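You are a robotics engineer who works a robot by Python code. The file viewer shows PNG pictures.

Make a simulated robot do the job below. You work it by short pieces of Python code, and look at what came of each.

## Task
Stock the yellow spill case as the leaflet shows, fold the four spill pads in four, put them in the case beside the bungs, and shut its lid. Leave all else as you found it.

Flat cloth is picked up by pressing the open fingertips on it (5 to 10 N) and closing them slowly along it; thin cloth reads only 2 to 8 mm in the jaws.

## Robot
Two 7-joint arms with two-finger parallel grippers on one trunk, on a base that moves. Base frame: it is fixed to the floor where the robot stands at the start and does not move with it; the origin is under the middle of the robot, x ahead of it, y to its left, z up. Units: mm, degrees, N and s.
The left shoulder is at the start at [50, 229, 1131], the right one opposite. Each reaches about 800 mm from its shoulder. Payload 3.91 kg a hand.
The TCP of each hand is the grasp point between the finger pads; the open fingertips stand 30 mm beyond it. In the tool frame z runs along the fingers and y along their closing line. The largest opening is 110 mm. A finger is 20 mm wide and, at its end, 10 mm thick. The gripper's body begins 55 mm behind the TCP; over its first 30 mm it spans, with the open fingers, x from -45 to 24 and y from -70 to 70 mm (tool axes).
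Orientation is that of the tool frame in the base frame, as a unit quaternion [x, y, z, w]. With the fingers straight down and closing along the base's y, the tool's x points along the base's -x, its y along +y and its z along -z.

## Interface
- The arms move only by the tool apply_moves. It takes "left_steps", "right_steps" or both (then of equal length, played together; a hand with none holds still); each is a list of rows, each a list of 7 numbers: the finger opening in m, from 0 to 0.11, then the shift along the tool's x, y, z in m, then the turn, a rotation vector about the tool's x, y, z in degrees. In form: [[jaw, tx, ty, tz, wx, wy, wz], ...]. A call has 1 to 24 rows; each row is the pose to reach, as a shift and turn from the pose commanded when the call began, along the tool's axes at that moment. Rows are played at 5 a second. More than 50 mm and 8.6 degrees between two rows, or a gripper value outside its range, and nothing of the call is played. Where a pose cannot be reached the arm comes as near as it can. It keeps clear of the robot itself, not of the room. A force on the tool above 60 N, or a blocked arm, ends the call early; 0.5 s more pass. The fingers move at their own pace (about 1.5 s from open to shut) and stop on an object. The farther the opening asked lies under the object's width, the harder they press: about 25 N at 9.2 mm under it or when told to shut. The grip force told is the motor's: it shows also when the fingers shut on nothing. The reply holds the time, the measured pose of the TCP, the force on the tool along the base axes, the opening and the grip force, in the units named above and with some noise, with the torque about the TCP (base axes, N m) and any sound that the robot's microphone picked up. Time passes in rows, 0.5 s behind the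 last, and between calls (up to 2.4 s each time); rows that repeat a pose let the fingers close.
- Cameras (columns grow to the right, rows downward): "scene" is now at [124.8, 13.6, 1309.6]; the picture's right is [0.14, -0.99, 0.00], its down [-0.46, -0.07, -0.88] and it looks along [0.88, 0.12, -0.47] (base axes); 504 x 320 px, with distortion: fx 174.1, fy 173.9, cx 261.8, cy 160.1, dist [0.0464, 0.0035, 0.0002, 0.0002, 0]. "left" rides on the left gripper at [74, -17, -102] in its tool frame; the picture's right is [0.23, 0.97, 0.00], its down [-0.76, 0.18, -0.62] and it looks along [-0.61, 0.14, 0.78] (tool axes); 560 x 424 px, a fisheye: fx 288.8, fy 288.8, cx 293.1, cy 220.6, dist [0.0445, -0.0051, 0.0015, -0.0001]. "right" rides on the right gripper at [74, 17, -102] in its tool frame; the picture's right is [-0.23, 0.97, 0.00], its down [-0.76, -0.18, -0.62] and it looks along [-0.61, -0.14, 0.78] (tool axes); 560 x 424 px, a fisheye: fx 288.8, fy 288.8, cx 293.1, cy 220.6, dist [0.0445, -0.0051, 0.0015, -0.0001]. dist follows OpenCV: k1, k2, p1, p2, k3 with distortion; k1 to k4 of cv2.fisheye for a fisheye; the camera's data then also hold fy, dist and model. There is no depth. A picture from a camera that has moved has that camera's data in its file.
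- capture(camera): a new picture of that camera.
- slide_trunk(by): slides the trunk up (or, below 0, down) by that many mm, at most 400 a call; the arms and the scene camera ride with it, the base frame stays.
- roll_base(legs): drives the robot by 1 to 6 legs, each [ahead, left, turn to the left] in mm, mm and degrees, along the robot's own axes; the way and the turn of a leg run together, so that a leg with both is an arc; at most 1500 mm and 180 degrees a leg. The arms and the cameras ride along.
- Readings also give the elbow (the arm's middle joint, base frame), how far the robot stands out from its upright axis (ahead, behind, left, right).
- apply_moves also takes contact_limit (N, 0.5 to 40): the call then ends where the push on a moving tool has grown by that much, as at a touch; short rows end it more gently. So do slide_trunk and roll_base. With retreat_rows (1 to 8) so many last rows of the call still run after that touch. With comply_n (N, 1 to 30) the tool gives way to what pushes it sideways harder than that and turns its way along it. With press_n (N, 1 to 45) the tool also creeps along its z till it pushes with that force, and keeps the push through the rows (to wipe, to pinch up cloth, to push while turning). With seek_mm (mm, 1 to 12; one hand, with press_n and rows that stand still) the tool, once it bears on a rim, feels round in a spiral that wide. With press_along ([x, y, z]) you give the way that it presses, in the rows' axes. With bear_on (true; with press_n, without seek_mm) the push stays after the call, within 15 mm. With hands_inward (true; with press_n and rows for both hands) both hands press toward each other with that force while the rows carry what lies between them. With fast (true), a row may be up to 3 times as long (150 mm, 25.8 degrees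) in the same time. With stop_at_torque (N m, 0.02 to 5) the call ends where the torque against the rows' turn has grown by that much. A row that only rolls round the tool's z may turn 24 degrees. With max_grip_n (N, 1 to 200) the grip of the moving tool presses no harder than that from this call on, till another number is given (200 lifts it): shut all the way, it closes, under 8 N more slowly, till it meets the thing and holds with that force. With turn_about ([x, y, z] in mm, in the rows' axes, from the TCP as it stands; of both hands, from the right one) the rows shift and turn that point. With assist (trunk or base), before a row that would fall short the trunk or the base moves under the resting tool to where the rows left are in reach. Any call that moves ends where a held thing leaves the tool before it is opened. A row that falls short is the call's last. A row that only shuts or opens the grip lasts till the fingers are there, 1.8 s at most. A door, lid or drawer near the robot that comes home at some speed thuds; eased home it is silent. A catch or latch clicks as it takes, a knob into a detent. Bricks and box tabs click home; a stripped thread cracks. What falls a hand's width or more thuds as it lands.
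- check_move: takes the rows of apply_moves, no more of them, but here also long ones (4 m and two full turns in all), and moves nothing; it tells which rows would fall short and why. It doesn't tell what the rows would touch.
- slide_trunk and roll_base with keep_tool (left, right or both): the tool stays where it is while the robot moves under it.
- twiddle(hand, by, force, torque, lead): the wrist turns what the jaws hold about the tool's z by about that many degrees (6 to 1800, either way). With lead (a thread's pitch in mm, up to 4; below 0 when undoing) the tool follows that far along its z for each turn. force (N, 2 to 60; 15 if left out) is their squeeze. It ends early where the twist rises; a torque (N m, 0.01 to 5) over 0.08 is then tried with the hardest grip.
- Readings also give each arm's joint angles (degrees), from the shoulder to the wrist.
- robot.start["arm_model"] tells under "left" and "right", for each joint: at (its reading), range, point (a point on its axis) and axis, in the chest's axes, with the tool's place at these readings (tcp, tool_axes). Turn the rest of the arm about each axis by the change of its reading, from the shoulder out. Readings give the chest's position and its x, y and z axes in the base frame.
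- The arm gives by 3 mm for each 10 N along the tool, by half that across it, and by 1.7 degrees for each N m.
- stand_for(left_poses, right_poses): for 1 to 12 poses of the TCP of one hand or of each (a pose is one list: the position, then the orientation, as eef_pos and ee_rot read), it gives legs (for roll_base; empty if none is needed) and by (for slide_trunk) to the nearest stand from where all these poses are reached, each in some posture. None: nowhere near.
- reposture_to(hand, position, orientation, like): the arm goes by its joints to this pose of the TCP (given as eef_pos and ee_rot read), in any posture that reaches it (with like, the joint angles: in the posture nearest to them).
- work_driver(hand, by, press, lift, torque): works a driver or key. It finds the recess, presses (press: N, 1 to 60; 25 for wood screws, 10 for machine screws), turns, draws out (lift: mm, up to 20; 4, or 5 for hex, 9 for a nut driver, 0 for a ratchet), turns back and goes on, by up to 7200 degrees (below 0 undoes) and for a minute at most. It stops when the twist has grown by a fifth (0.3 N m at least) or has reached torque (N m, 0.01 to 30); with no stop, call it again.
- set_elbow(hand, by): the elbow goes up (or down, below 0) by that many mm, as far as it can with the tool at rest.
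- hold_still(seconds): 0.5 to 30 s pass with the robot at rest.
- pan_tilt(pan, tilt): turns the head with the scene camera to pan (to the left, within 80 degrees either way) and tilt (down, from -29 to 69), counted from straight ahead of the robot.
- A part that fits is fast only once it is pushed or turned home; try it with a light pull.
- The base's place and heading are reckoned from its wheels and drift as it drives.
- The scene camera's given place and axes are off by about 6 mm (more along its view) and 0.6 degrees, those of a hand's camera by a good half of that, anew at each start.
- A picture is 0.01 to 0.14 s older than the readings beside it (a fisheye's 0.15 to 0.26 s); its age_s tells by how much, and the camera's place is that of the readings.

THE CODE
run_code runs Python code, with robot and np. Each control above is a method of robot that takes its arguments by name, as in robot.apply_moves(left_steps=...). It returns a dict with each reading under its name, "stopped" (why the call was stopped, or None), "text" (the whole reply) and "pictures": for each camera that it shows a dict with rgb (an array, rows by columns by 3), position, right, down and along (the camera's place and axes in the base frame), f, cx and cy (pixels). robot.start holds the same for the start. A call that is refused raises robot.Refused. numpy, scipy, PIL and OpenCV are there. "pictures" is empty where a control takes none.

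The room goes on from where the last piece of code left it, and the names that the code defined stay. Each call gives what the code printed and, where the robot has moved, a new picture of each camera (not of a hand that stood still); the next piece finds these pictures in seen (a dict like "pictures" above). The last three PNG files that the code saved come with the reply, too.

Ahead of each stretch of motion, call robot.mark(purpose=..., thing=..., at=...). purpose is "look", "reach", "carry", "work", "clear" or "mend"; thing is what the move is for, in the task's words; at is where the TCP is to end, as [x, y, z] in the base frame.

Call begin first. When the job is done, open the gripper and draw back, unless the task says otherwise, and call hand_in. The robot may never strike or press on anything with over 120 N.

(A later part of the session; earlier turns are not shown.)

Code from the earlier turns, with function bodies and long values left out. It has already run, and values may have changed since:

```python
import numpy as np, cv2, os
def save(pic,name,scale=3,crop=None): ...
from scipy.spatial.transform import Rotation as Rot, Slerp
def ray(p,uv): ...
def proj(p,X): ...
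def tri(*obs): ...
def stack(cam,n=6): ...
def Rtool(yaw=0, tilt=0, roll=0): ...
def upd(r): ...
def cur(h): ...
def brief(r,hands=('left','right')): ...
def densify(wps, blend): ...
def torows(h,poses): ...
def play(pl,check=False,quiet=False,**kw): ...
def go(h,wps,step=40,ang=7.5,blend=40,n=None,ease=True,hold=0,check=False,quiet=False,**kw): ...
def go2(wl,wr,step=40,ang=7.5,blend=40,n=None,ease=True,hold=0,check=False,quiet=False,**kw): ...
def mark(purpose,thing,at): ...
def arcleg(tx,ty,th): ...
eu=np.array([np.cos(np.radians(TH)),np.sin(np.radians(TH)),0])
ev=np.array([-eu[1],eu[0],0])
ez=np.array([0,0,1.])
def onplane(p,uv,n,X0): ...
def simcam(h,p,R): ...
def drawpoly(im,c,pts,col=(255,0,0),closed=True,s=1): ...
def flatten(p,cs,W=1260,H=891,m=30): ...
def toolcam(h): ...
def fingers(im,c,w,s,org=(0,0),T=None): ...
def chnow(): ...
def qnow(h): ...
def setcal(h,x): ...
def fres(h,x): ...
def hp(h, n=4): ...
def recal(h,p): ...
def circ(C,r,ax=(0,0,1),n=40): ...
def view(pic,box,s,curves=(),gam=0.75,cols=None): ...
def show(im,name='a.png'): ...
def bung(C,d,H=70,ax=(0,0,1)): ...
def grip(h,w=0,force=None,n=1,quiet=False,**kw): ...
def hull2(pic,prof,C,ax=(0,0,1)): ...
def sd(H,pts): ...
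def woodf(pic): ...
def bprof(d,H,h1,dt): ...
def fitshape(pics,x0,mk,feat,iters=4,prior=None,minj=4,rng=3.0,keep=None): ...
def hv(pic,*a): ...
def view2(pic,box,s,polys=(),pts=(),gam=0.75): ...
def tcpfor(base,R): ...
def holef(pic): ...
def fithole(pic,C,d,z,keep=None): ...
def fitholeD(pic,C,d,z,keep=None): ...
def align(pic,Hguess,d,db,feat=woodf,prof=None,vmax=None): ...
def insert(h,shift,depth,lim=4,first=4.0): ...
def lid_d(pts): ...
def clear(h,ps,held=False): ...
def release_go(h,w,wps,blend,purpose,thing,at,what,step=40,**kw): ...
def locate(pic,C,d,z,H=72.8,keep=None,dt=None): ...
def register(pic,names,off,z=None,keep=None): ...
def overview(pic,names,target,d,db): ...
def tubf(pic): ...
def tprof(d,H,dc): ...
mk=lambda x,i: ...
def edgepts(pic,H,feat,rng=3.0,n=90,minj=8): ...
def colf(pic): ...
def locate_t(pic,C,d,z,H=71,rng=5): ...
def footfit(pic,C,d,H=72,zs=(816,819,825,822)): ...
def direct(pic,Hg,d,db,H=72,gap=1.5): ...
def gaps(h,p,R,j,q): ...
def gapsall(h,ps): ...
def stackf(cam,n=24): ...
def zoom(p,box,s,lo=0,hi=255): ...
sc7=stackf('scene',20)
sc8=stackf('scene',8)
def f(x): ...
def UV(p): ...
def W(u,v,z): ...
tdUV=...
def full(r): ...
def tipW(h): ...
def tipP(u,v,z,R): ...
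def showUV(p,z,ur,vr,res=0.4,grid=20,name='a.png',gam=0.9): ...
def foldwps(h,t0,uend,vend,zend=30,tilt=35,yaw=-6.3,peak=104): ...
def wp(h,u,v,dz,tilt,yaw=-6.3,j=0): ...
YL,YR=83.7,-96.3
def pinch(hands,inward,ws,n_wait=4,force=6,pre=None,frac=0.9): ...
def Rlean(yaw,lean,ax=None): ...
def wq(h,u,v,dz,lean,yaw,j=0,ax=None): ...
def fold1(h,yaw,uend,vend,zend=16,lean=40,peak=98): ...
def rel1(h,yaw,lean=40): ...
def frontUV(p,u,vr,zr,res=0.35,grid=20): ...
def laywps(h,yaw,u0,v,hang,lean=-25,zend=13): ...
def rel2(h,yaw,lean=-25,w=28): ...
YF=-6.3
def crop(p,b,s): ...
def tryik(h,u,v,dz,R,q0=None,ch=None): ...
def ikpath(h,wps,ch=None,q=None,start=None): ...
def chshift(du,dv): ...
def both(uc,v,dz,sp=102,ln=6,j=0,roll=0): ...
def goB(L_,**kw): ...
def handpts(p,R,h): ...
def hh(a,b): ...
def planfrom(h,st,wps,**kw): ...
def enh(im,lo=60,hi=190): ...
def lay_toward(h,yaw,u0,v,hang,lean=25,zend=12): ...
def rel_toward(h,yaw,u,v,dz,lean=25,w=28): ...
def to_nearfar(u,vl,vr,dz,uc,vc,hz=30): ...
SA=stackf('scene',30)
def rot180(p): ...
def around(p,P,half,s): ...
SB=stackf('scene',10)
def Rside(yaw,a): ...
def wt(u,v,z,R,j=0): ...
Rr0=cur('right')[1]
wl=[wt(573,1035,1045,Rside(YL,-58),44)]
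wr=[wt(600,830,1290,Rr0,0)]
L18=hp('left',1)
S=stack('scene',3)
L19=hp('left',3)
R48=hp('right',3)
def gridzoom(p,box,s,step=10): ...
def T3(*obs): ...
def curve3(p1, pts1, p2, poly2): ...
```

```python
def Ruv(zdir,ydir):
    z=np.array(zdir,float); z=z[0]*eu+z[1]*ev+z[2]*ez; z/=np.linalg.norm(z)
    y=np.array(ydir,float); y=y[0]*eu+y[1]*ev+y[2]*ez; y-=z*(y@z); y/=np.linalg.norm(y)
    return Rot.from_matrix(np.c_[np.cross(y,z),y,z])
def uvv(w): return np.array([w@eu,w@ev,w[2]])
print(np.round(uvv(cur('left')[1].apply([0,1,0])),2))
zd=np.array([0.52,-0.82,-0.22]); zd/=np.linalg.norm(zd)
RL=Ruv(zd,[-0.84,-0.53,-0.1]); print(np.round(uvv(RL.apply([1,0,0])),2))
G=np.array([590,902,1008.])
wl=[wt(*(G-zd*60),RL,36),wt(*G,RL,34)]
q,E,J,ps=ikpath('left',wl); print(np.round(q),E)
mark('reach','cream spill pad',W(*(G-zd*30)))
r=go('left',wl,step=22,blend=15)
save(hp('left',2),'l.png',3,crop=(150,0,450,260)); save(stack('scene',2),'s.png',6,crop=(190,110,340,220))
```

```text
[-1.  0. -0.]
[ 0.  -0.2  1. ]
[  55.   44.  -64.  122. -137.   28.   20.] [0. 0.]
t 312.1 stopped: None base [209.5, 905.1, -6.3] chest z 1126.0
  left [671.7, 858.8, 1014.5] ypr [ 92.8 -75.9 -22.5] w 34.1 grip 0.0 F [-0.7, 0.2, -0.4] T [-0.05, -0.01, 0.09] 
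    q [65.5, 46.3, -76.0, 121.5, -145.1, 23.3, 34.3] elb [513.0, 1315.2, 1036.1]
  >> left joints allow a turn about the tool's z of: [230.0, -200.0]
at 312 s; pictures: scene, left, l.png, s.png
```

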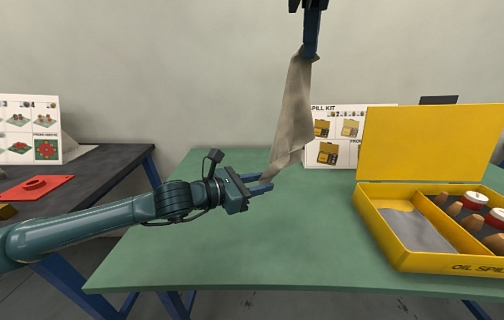

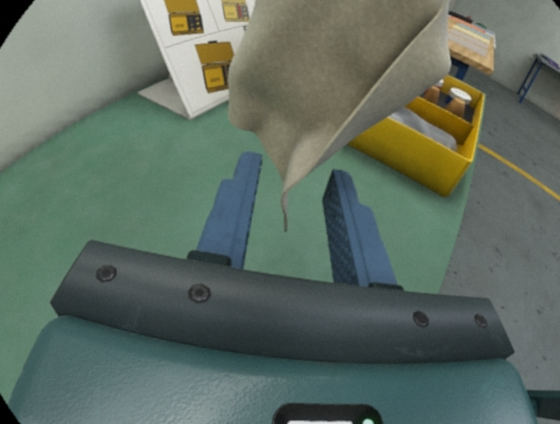

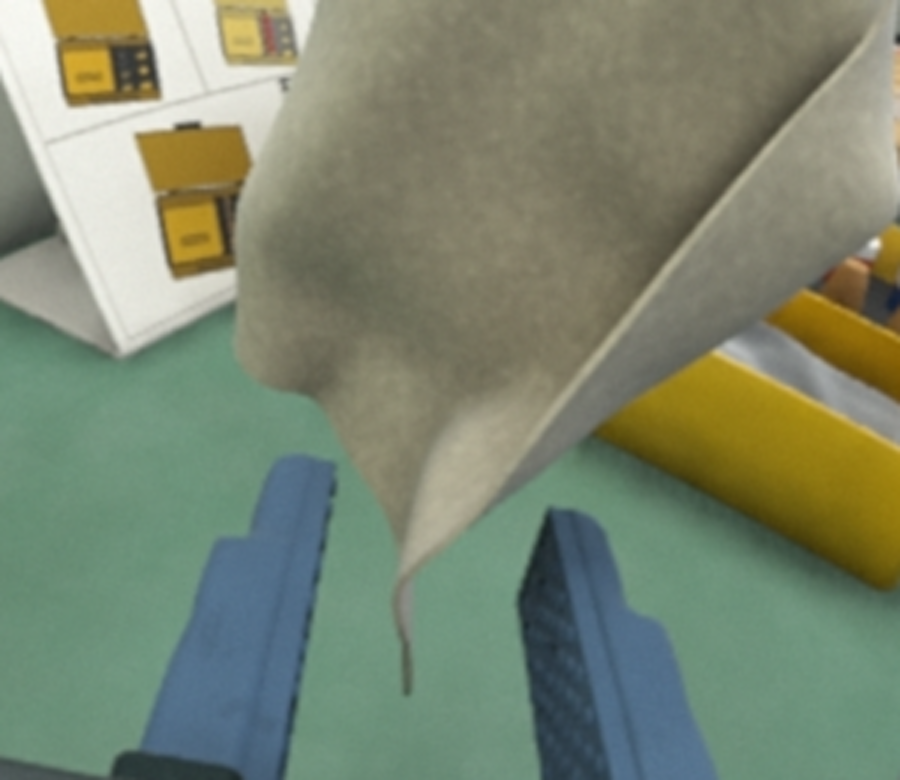

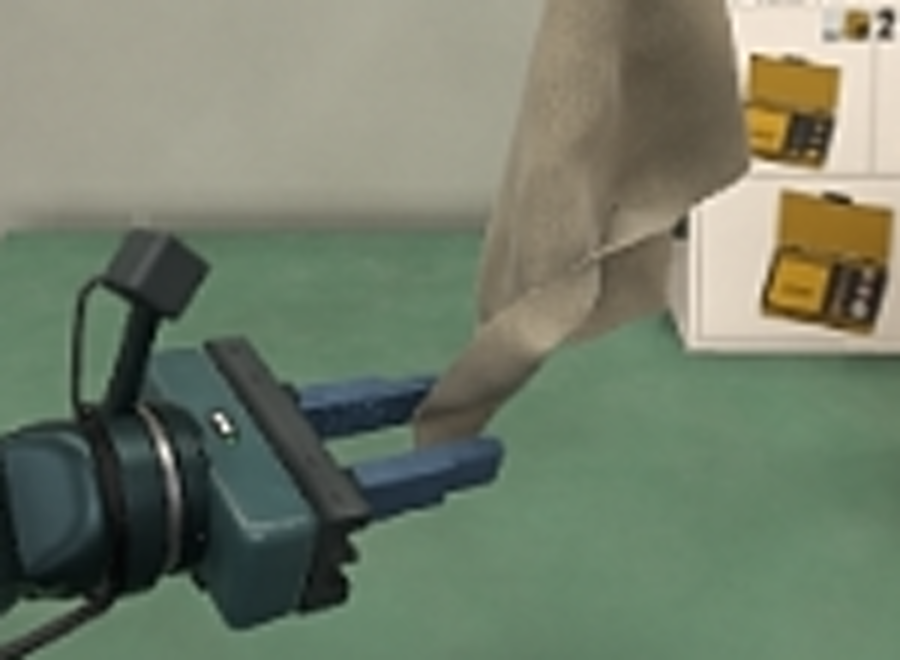

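```python
p,R,w=cur('left'); pc=p+2.5*R.apply([0,-1,0])
mark('work','cream spill pad',W(590,915,1165))
r=play({'left':[(pc,R,22),(pc,R,10),(pc,R,0),(pc,R,0),(pc,R,0)]})
print(r['left_gripper_width'] if 'left_gripper_width' in r else cur('left')[2])
wl=[wt(588,985,1050,Rside(YL+15,-60)),wt(590,1060,1140,Rside(YL,-35))]; wr=[wt(597,795,1225,Rlean(YR-8,15)),wt(590,772,1140,Rside(YR,15))]
for h,w_ in (('left',wl),('right',wr)):
    q,E,J,ps=ikpath(h,w_); print(np.round(q),E)
if 0.8<cur('left')[2]<9:
    r=go2(wl,wr,step=25,ang=7)
    S=stack('scene',1); save(S,'s.png',4,crop=(130,40,400,260))
```

```text
t 314.0 stopped: None base [209.6, 905.1, -6.3] chest z 1126.0
  left [673.8, 860.0, 1014.5] ypr [ 93.2 -76.  -22.5] w 2.0 grip 25.0 F [-0.7, 0.3, -0.3] T [-0.04, 0.01, 0.09] 
    q [65.5, 46.5, -75.8, 121.4, -145.1, 23.3, 34.3] elb [513.0, 1315.2, 1036.1]
  >> left joints allow a turn about the tool's z of: [230.0, -200.0]
2.0
[ 99.  44. -68.  86. -61.  93. -39.] [0. 0.]
[ 124.   37. -100.   81.  -54.   94.  -43.] [0. 0.]
t 317.2 stopped: None base [209.6, 905.1, -6.3] chest z 1126.7
  left [702.5, 1008.0, 1164.2] ypr [ 83.8 -35.3   0.1] w 2.0 grip 24.6 F [-0.6, 0.0, -0.5] T [-0.04, -0.04, 0.08] 
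    q [108.0, 46.2, -81.0, 85.8, -53.3, 87.1, -42.5] elb [519.9, 1313.0, 1201.0]
  right [669.1, 696.3, 1168.9] ypr [-96.1 -15.1  -0.3] w 4.4 grip 4.3 F [0.3, 0.3, -0.4] T [-0.02, 0.05, 0.01] 
    q [124.1, 36.7, -100.5, 81.0, -53.6, 93.8, -43.5] elb [429.1, 481.1, 1269.9]
  >> left joints allow a turn about the tool's z of: [130.0, -240.0]
  >> right joints allow a turn about the tool's z of: [230.0, -130.0]
at 317 s; pictures: scene, right, left, s.png
```

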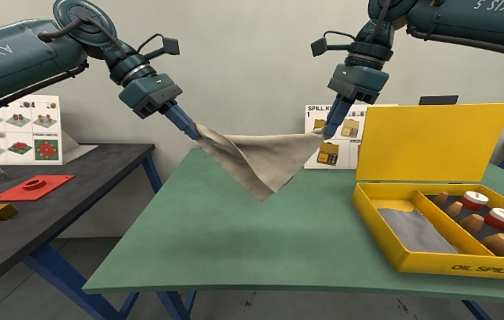

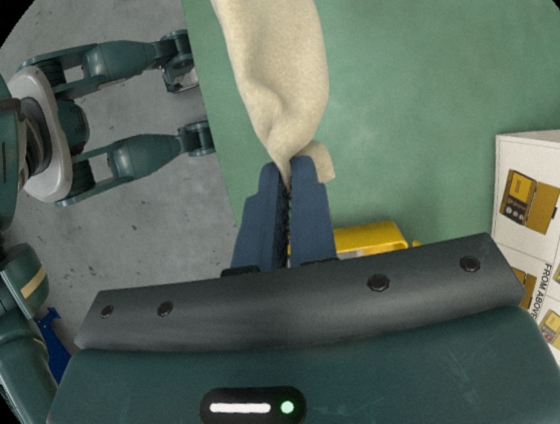

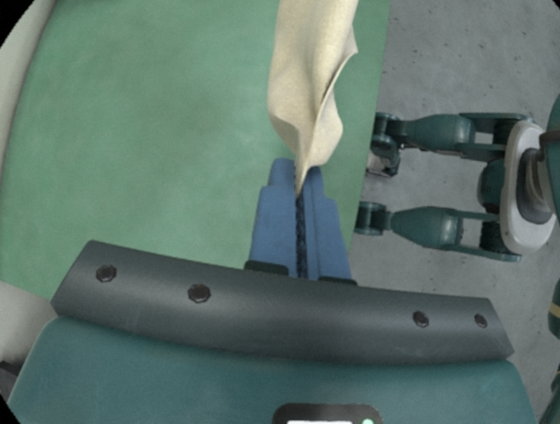

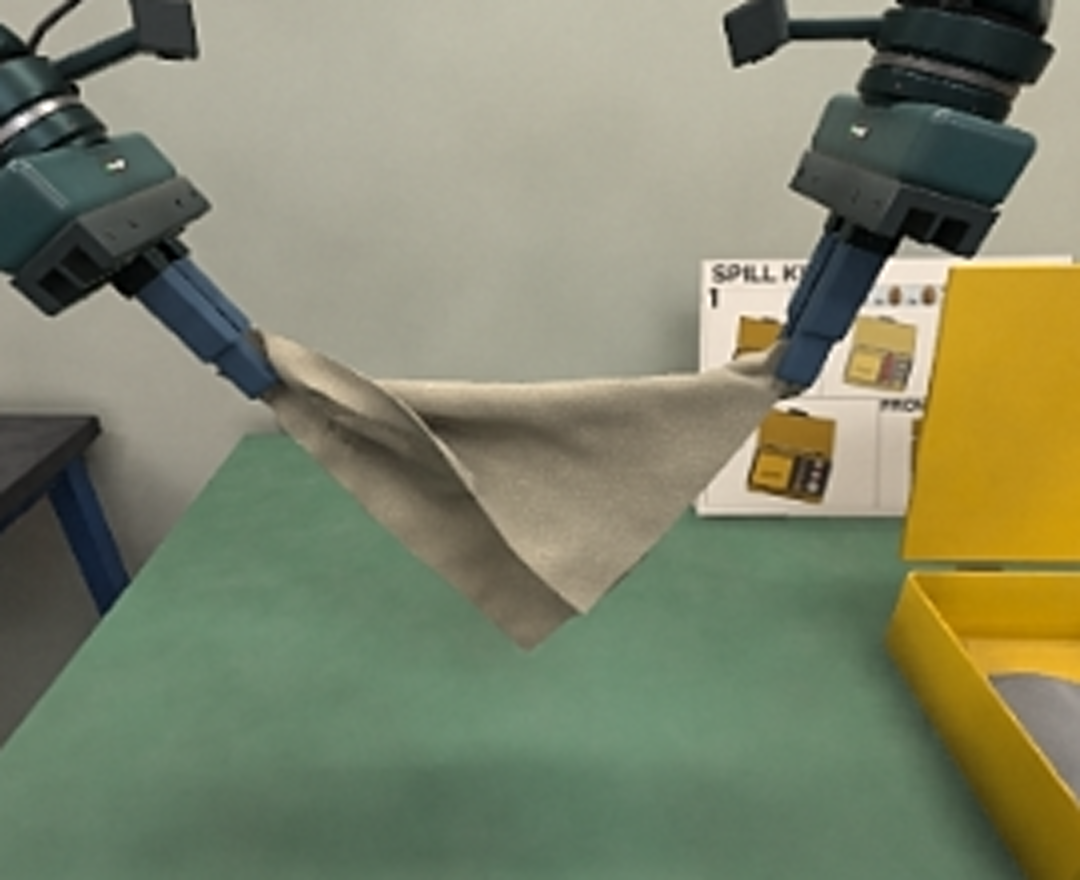

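```python
S=stack('scene',4)
show(gridzoom(S,(185,110,345,215),9),'a.png')
tl=tipW('left'); tr=tipW('right'); print(tl,tr)
for name,px in (('near',(275.7,192.7)),('far',(262.3,202))):
    d=ray(S,np.array(px)); 
    for u in (560,580,600,620):
        s=(u-UV(S['position'])[0])/(d@eu); X=np.array(UV(S['position']+s*d)); print(name,np.round(X),round(np.linalg.norm(X-tl)),round(np.linalg.norm(X-tr)))
```

```text
[ 589.5 1060.6 1139.7] [ 589.8  772.3 1139.9]
near [560. 887. 997.] 227 186
near [580. 885. 979.] 239 197
near [600. 883. 960.] 253 211
near [620. 880. 942.] 269 228
far [560. 921. 965.] 226 231
far [580. 920. 944.] 241 246
far [600. 920. 924.] 257 262
far [620. 920. 904.] 276 280
at 319 s; pictures: a.png
```

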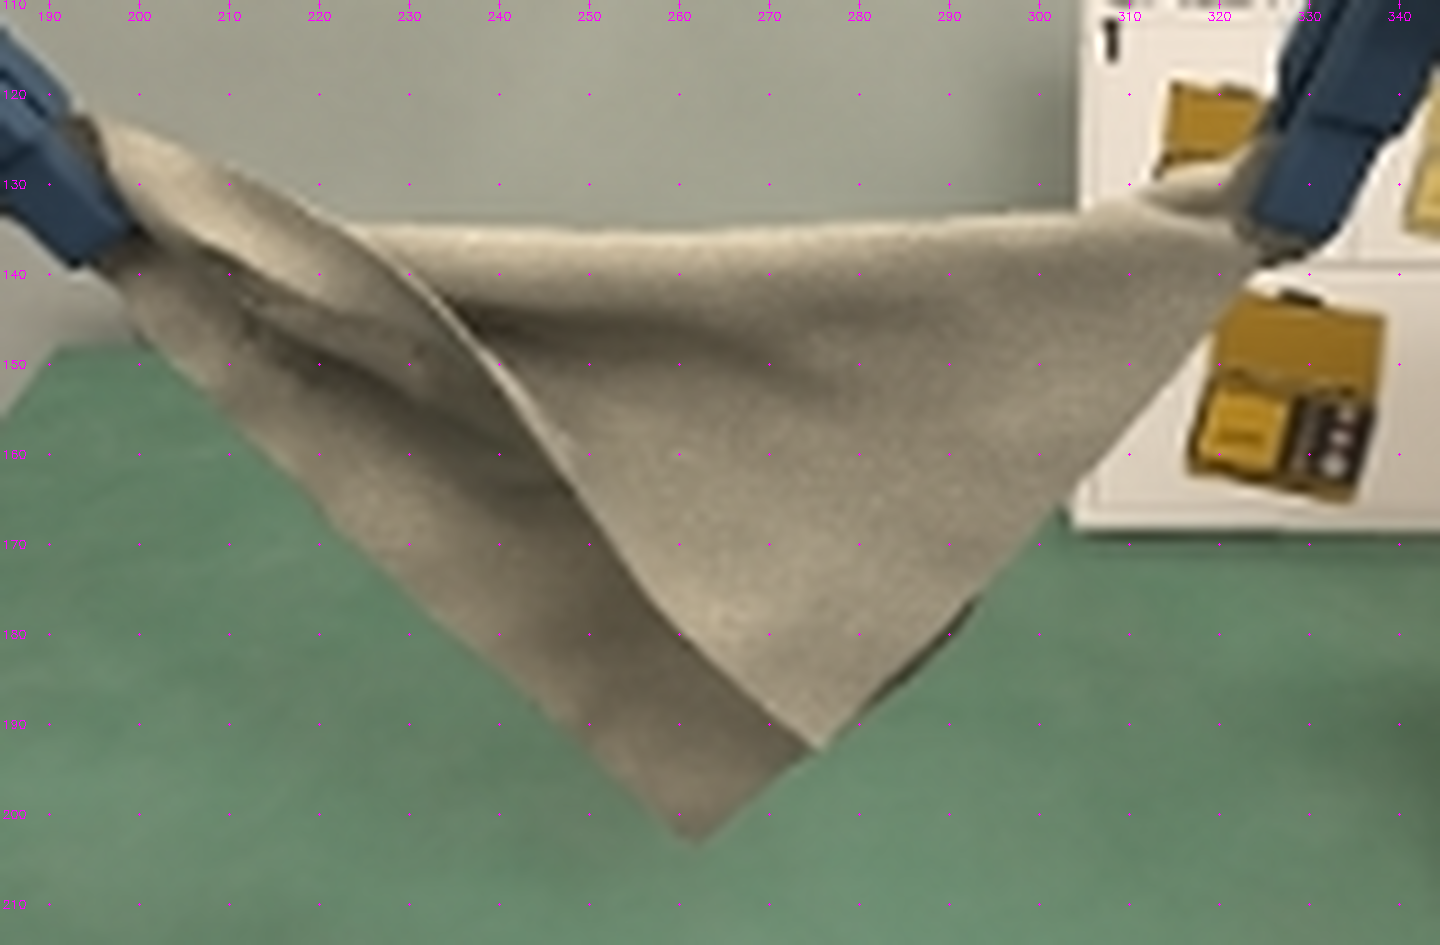

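```python
mark('work','cream spill pad',W(555,1000,1295))
wl=[wt(572,1040,1215,Rside(YL,-25)),wt(555,1000,1268,Rside(YL,-15))]; wr=[wt(580,805,1075,Rside(YR,35)),wt(562,900,995,Rside(YR,52))]
for h,w_ in (('left',wl),('right',wr)):
    q,E,J,ps=ikpath(h,w_); print(np.round(q),E)
r=go2(wl,wr,step=28,ang=7,quiet=True); print(r['stopped'])
mark('clear','cream spill pad',W(560,780,1075))
Rv=Rside(YR,62)
p,R,w=cur('right')
ps=[(p,R,18),(p,R,34)]; ps+=planfrom('right',ps[-1],[wt(561,850,1025,Rside(YR,56),40),wt(560,810,1060,Rv,40)],step=30)
r=play({'right':ps})
```

```text
[128.  21. -83.  63. -54. 110. -33.] [0. 0.]
[ 96.  46. -98. 104. -50.  45. -49.] [0. 0.]
None
t 323.4 stopped: None base [209.6, 905.1, -6.3] chest z 1125.9
  right [641.0, 717.8, 1074.6] ypr [-96.1 -62.   -0. ] w 40.5 grip 0.1 F [0.0, -0.1, -0.6] T [0.1, 0.07, -0.05] 
    q [93.8, 61.2, -88.0, 102.7, -35.0, 57.1, -62.9] elb [368.2, 394.2, 1138.0]
  >> right joints allow a turn about the tool's z of: [270.0, -120.0]
at 323 s; pictures: scene, right, left
```

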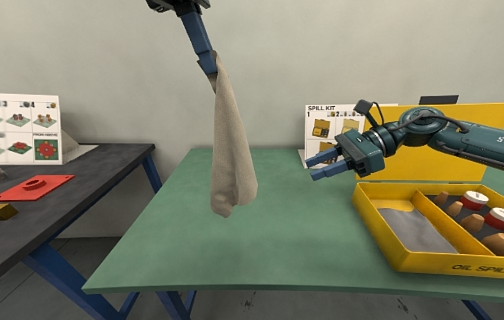

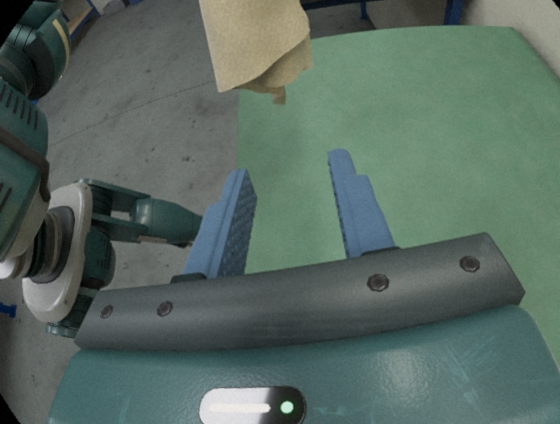

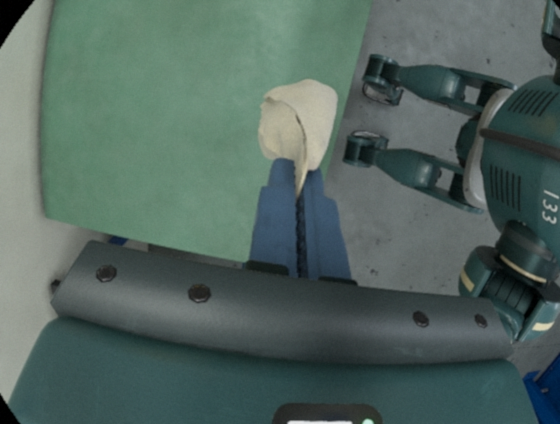

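```python
_=stack('scene',8)
S=stack('scene',6); L20=hp('left',4); R49=hp('right',4)
show(gridzoom(S,(180,40,290,230),5.5),'a.png'); show(gridzoom(R49,(180,0,340,120),8),'b.png'); show(gridzoom(L20,(240,65,360,200),7),'c.png')
```

```text
at 327 s; pictures: a.png, b.png, c.png
```

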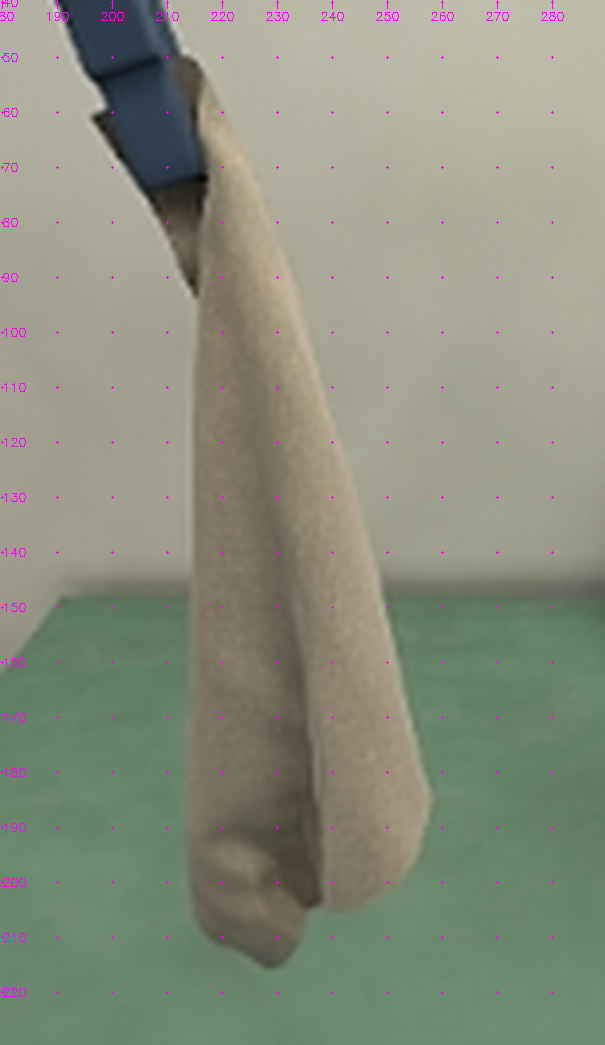

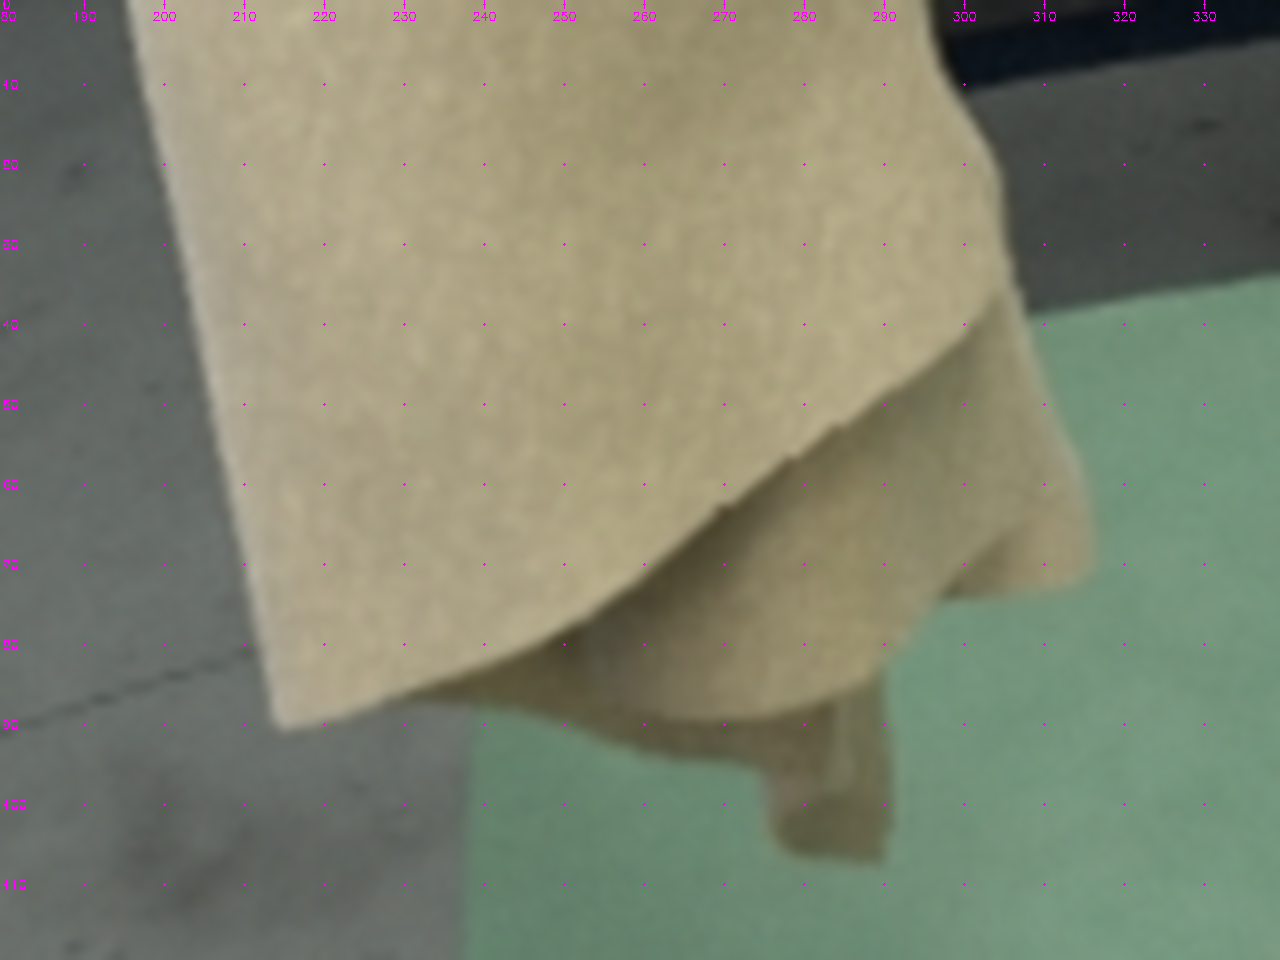

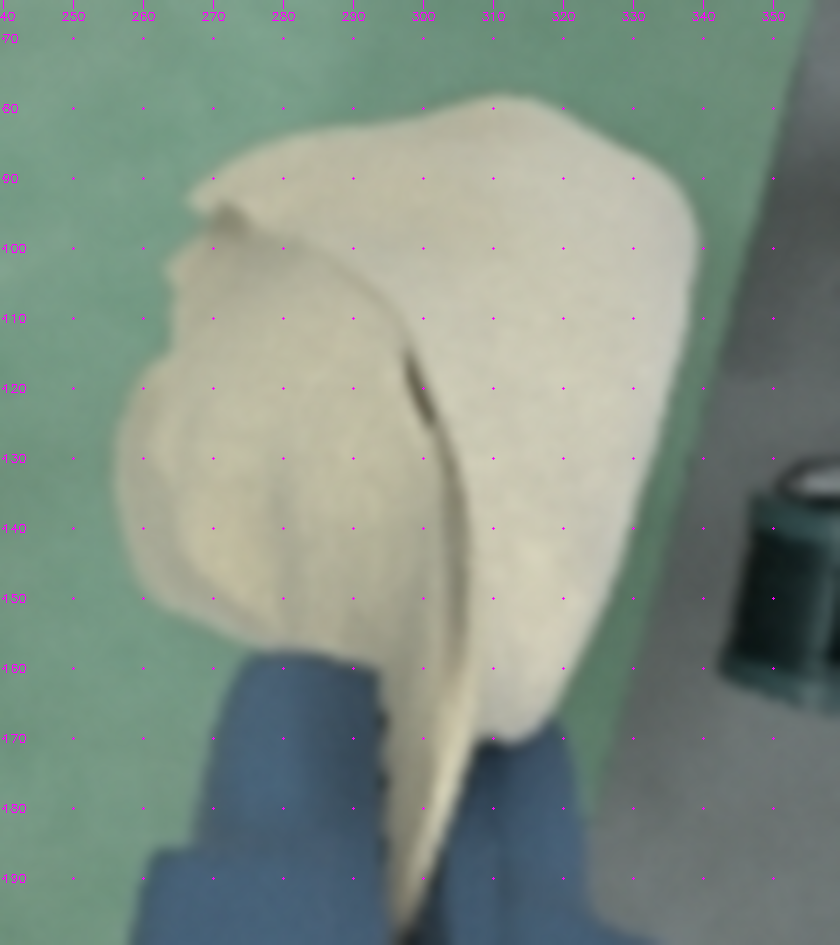

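```python
def epi(p1,uvs,p2,box,s,ds=(150,420),cols=((255,0,0),(0,0,255),(255,255,0),(0,255,255),(255,0,255),(0,255,0))):
    im=gridzoom(p2,box,s)
    for uv,c in zip(uvs,cols):
        d=ray(p1,np.array(uv,float)); D=np.arange(ds[0],ds[1],10); X=p1['position']+D[:,None]*d
        q=(proj(p2,X)-box[:2]+0.5)*s-0.5
        cv2.polylines(im,[np.round(q).astype(np.int32)],False,c,1,cv2.LINE_AA)
        for qq,x in zip(q[::2],X[::2]): cv2.circle(im,(int(qq[0]),int(qq[1])),2,c,-1); cv2.putText(im,'%d,%d,%d'%tuple(UV(x)),(int(qq[0])+3,int(qq[1])),0,0.35,c,1)
    return im
uvs=[(304,23),(316,71),(215,90),(290,107),(303,37)]
show(np.hstack([epi(R49,uvs,L20,(240,65,360,200),7,(220,420)),epi(R49,uvs,S,(190,135,280,225),10.5,(220,420))]),'a.png')
```

```text
at 327 s; pictures: a.png
```

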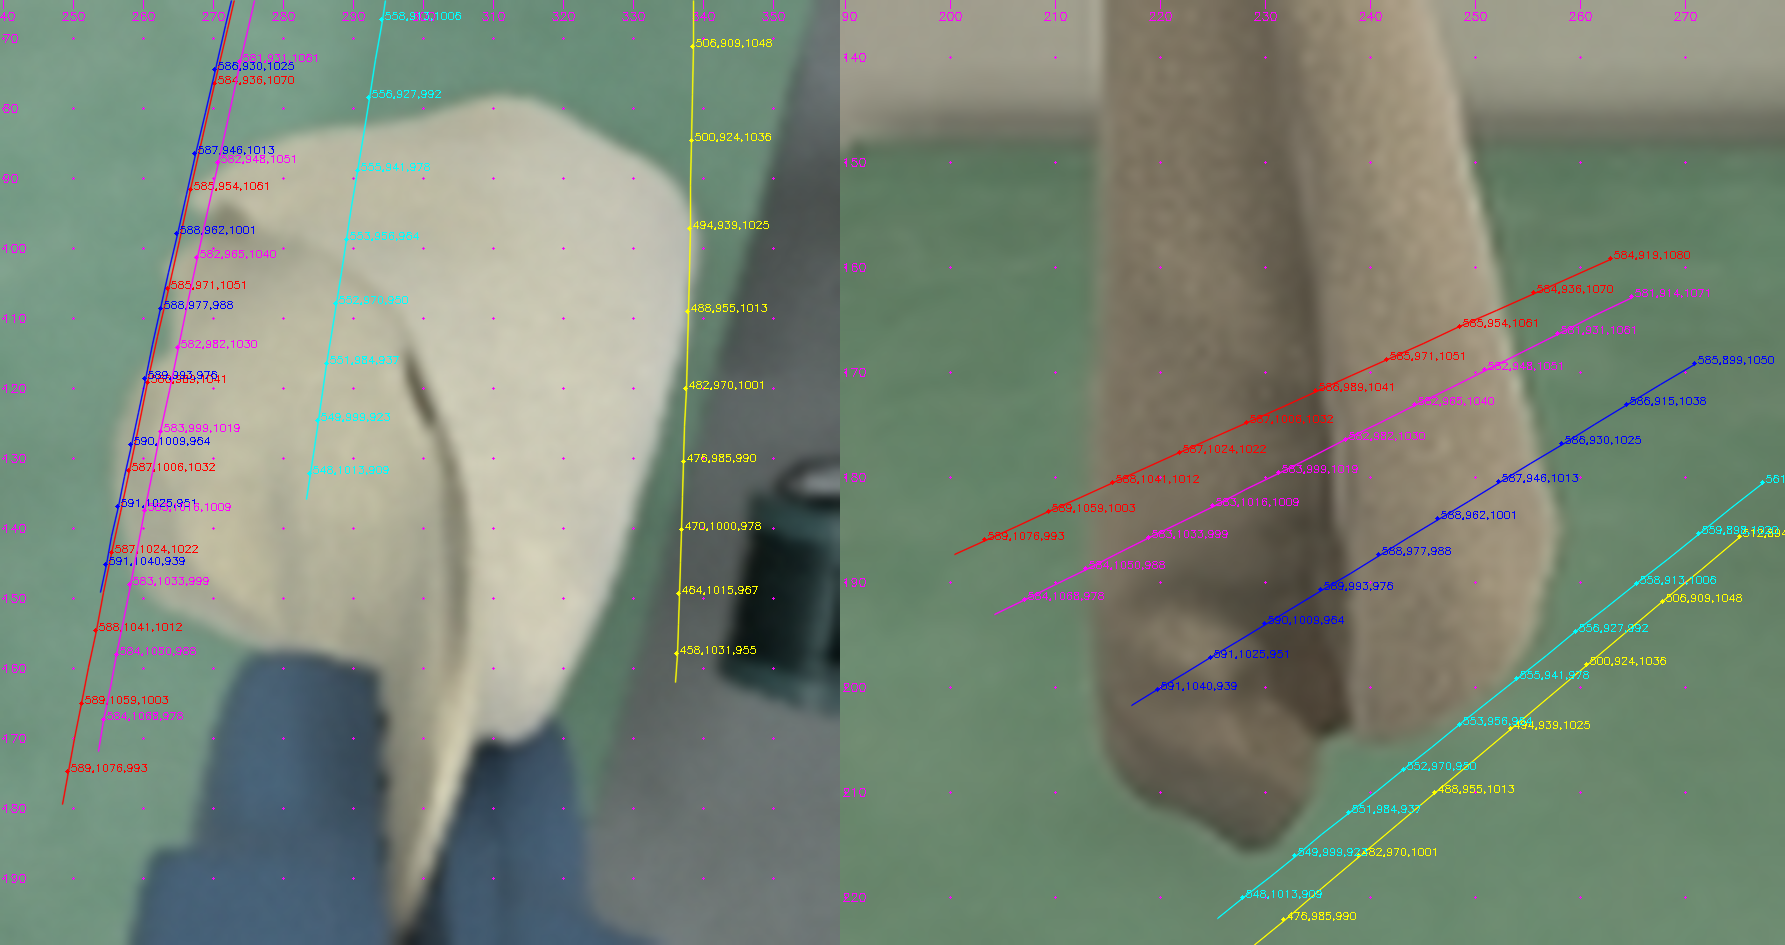

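```python
# lab bench height from its near rear corner seen in two pictures
X,e=tri((sc8,np.array([743/3.,513/3.])),(SA,np.array([375/3.,596/3.]))); print(np.round(UV(X)),e)
X,e=tri((sc8,np.array([743/3.,513/3.])),(robot.start['pictures']['scene'],np.array([1143/3.,476/3.]))); print(np.round(UV(X)),e)
for z in (X[2],):
    show(np.vstack([tdUV(sc8,z,(350,1150),(-2100,-400),1.6,100,1.0),tdUV(SA,z,(350,1150),(-2100,-400),1.6,100,1.0)]),'a.png')
X,e=tri((SB,np.array([1413/3.,688/3.])),(sc7,np.array([0.,0.]))) if False else (None,None)
show(tdUV(SB,850,(350,1150),(1400,3300),1.6,100,1.0),'b.png')
```

```text
[1165. -428.  829.] [2.8, 3.0]
[1120. -394.  868.] [1.0, 1.2]
at 327 s; pictures: a.png, b.png
```

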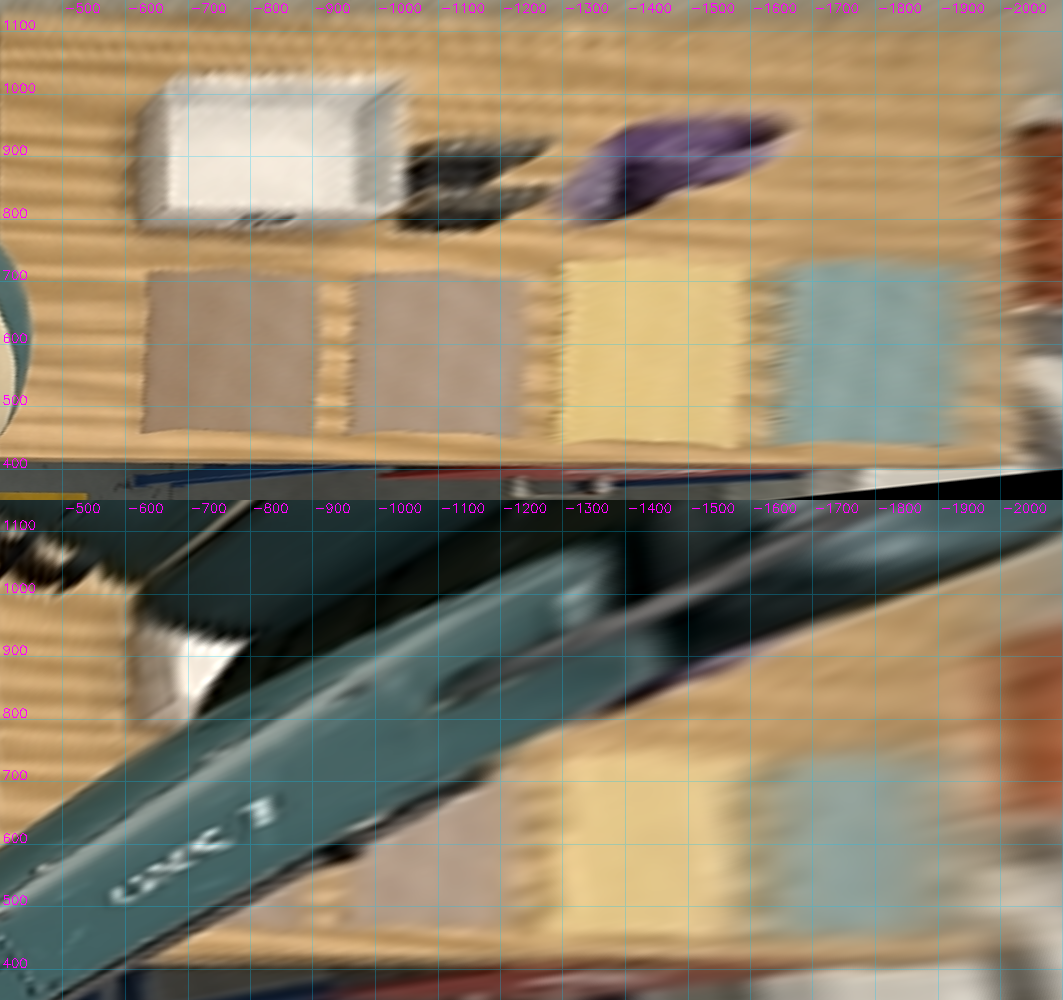

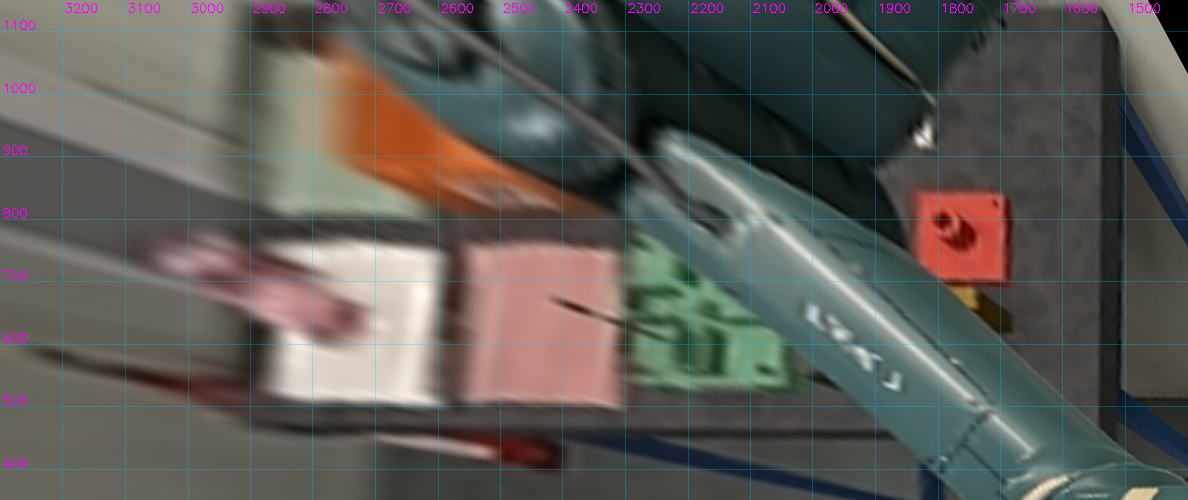

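```python
names=[k for k,v in globals().items() if isinstance(v,dict) and 'rgb' in v and 'position' in v and v['position'][2]>800]
res=6.; us=np.arange(1200,-900,-res); vs=np.arange(2400,-1800,-res); V,U=np.meshgrid(vs,us); PW=U[...,None]*eu+V[...,None]*ev
tabs=[(412,1130,-198,1345,780,820),(400,1135,-2060,-390,825,872),(440,1145,1520,2960,810,855)]
stackim=[]
for k in names:
    p=globals()[k]
    try: uv=proj(p,PW)
    except Exception: continue
    d=PW-p['position']; cs=(d@p['along'])/np.linalg.norm(d,axis=-1)
    H,Wd=p['rgb'].shape[:2]; ok=(uv[...,0]>1)&(uv[...,0]<Wd-2)&(uv[...,1]>1)&(uv[...,1]<H-2)&(cs>0.4)
    c=UV(p['position'])
    for t in tabs:
        for z in t[4:]:
            if z<c[2]:
                f=(c[2]-z)/c[2]; uu=c[0]+(U-c[0])*f; vv=c[1]+(V-c[1])*f; ok&=~((uu>t[0])&(uu<t[1])&(vv>t[2])&(vv<t[3]))
    im=cv2.remap(p['rgb'],uv[...,0].astype(np.float32),uv[...,1].astype(np.float32),cv2.INTER_LINEAR).astype(np.float32)
    mx=im.max(-1); mn=im.min(-1)
    floorlike=ok&(mx-mn<0.12*mx+3)&(mx>35)
    stackim.append((floorlike,im))
cnt=sum(f.astype(int) for f,_ in stackim); acc=sum(im*f[...,None] for f,im in stackim)/np.maximum(cnt,1)[...,None]
m=np.clip(acc*1.6,0,255).astype(np.uint8); m[cnt==0]=(120,0,0)
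m=cv2.resize(m,None,fx=2,fy=2,interpolation=cv2.INTER_NEAREST)
for t in tabs: cv2.rectangle(m,(int((2400-t[3])/3),int((1200-t[1])/3)),(int((2400-t[2])/3),int((1200-t[0])/3)),(0,255,0),1)
show(m,'a.png')
```

```text
at 327 s; pictures: a.png
```

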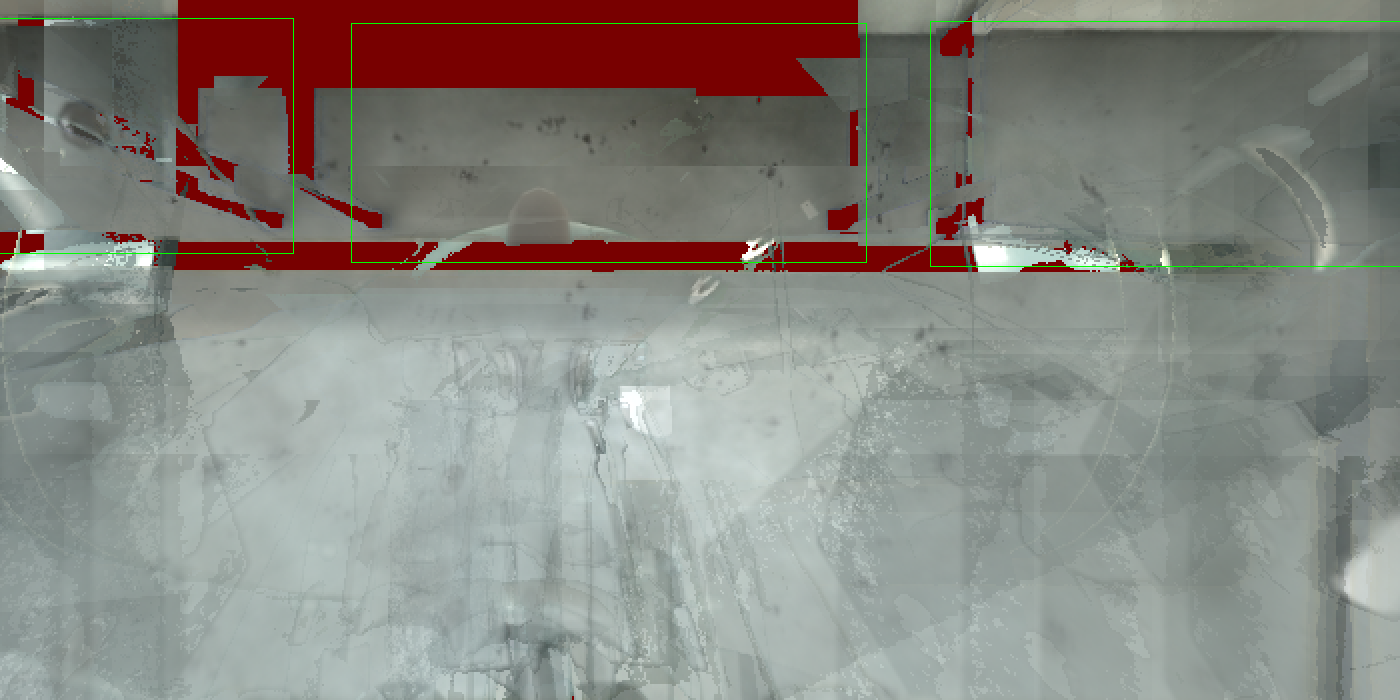

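```python
mark('work','cream spill pad',W(570,1000,1280))
wl=[wt(575,1000,1265,Rot.from_rotvec(-np.radians(22)*ev)*Rside(40,-7)),wt(590,1000,1255,Rlean(YF,45))]; wr=[wt(560,815,1085,Rside(YR,72),40)]
for h,w_ in (('left',wl),('right',wr)):
    q,E,J,ps=ikpath(h,w_); print(np.round(q),E)
r=go2(wl,wr,step=28,ang=8.2)
_=stack('scene',10)
S=stack('scene',5); L21=hp('left',3); R50=hp('right',3)
show(gridzoom(S,(170,40,300,230),5.5),'a.png'); show(gridzoom(R50,(170,0,390,190),6),'b.png'); show(gridzoom(L21,(200,0,380,200),5),'c.png')
```

```text
[ 131.   28.  -84.   99.  -93.   94. -108.] [0. 0.]
[ 89.  62. -84. 102. -26.  54. -69.] [0. 0.]
t 329.7 stopped: None base [209.6, 905.1, -6.3] chest z 1126.7
  left [673.4, 932.6, 1275.6] ypr [-7.  45.1  0.7] w 2.0 grip 25.0 F [-0.4, 0.1, -0.7] T [-0.01, -0.05, 0.03] 
    q [133.3, 27.8, -87.0, 99.7, -91.3, 92.7, -108.6] elb [499.9, 1231.0, 1321.9]
  right [641.8, 722.0, 1093.7] ypr [-95.2 -71.8   0.8] w 40.5 grip 0.1 F [-0.5, 0.1, -0.7] T [0.13, 0.07, -0.12] 
    q [88.4, 62.1, -83.2, 102.5, -26.5, 54.5, -69.4] elb [364.1, 392.1, 1125.0]
  >> left joints allow a turn about the tool's z of: [60.0, -280.0]
  >> right joints allow a turn about the tool's z of: [270.0, -120.0]
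at 333 s; pictures: scene, right, left, a.png, b.png, c.png
```

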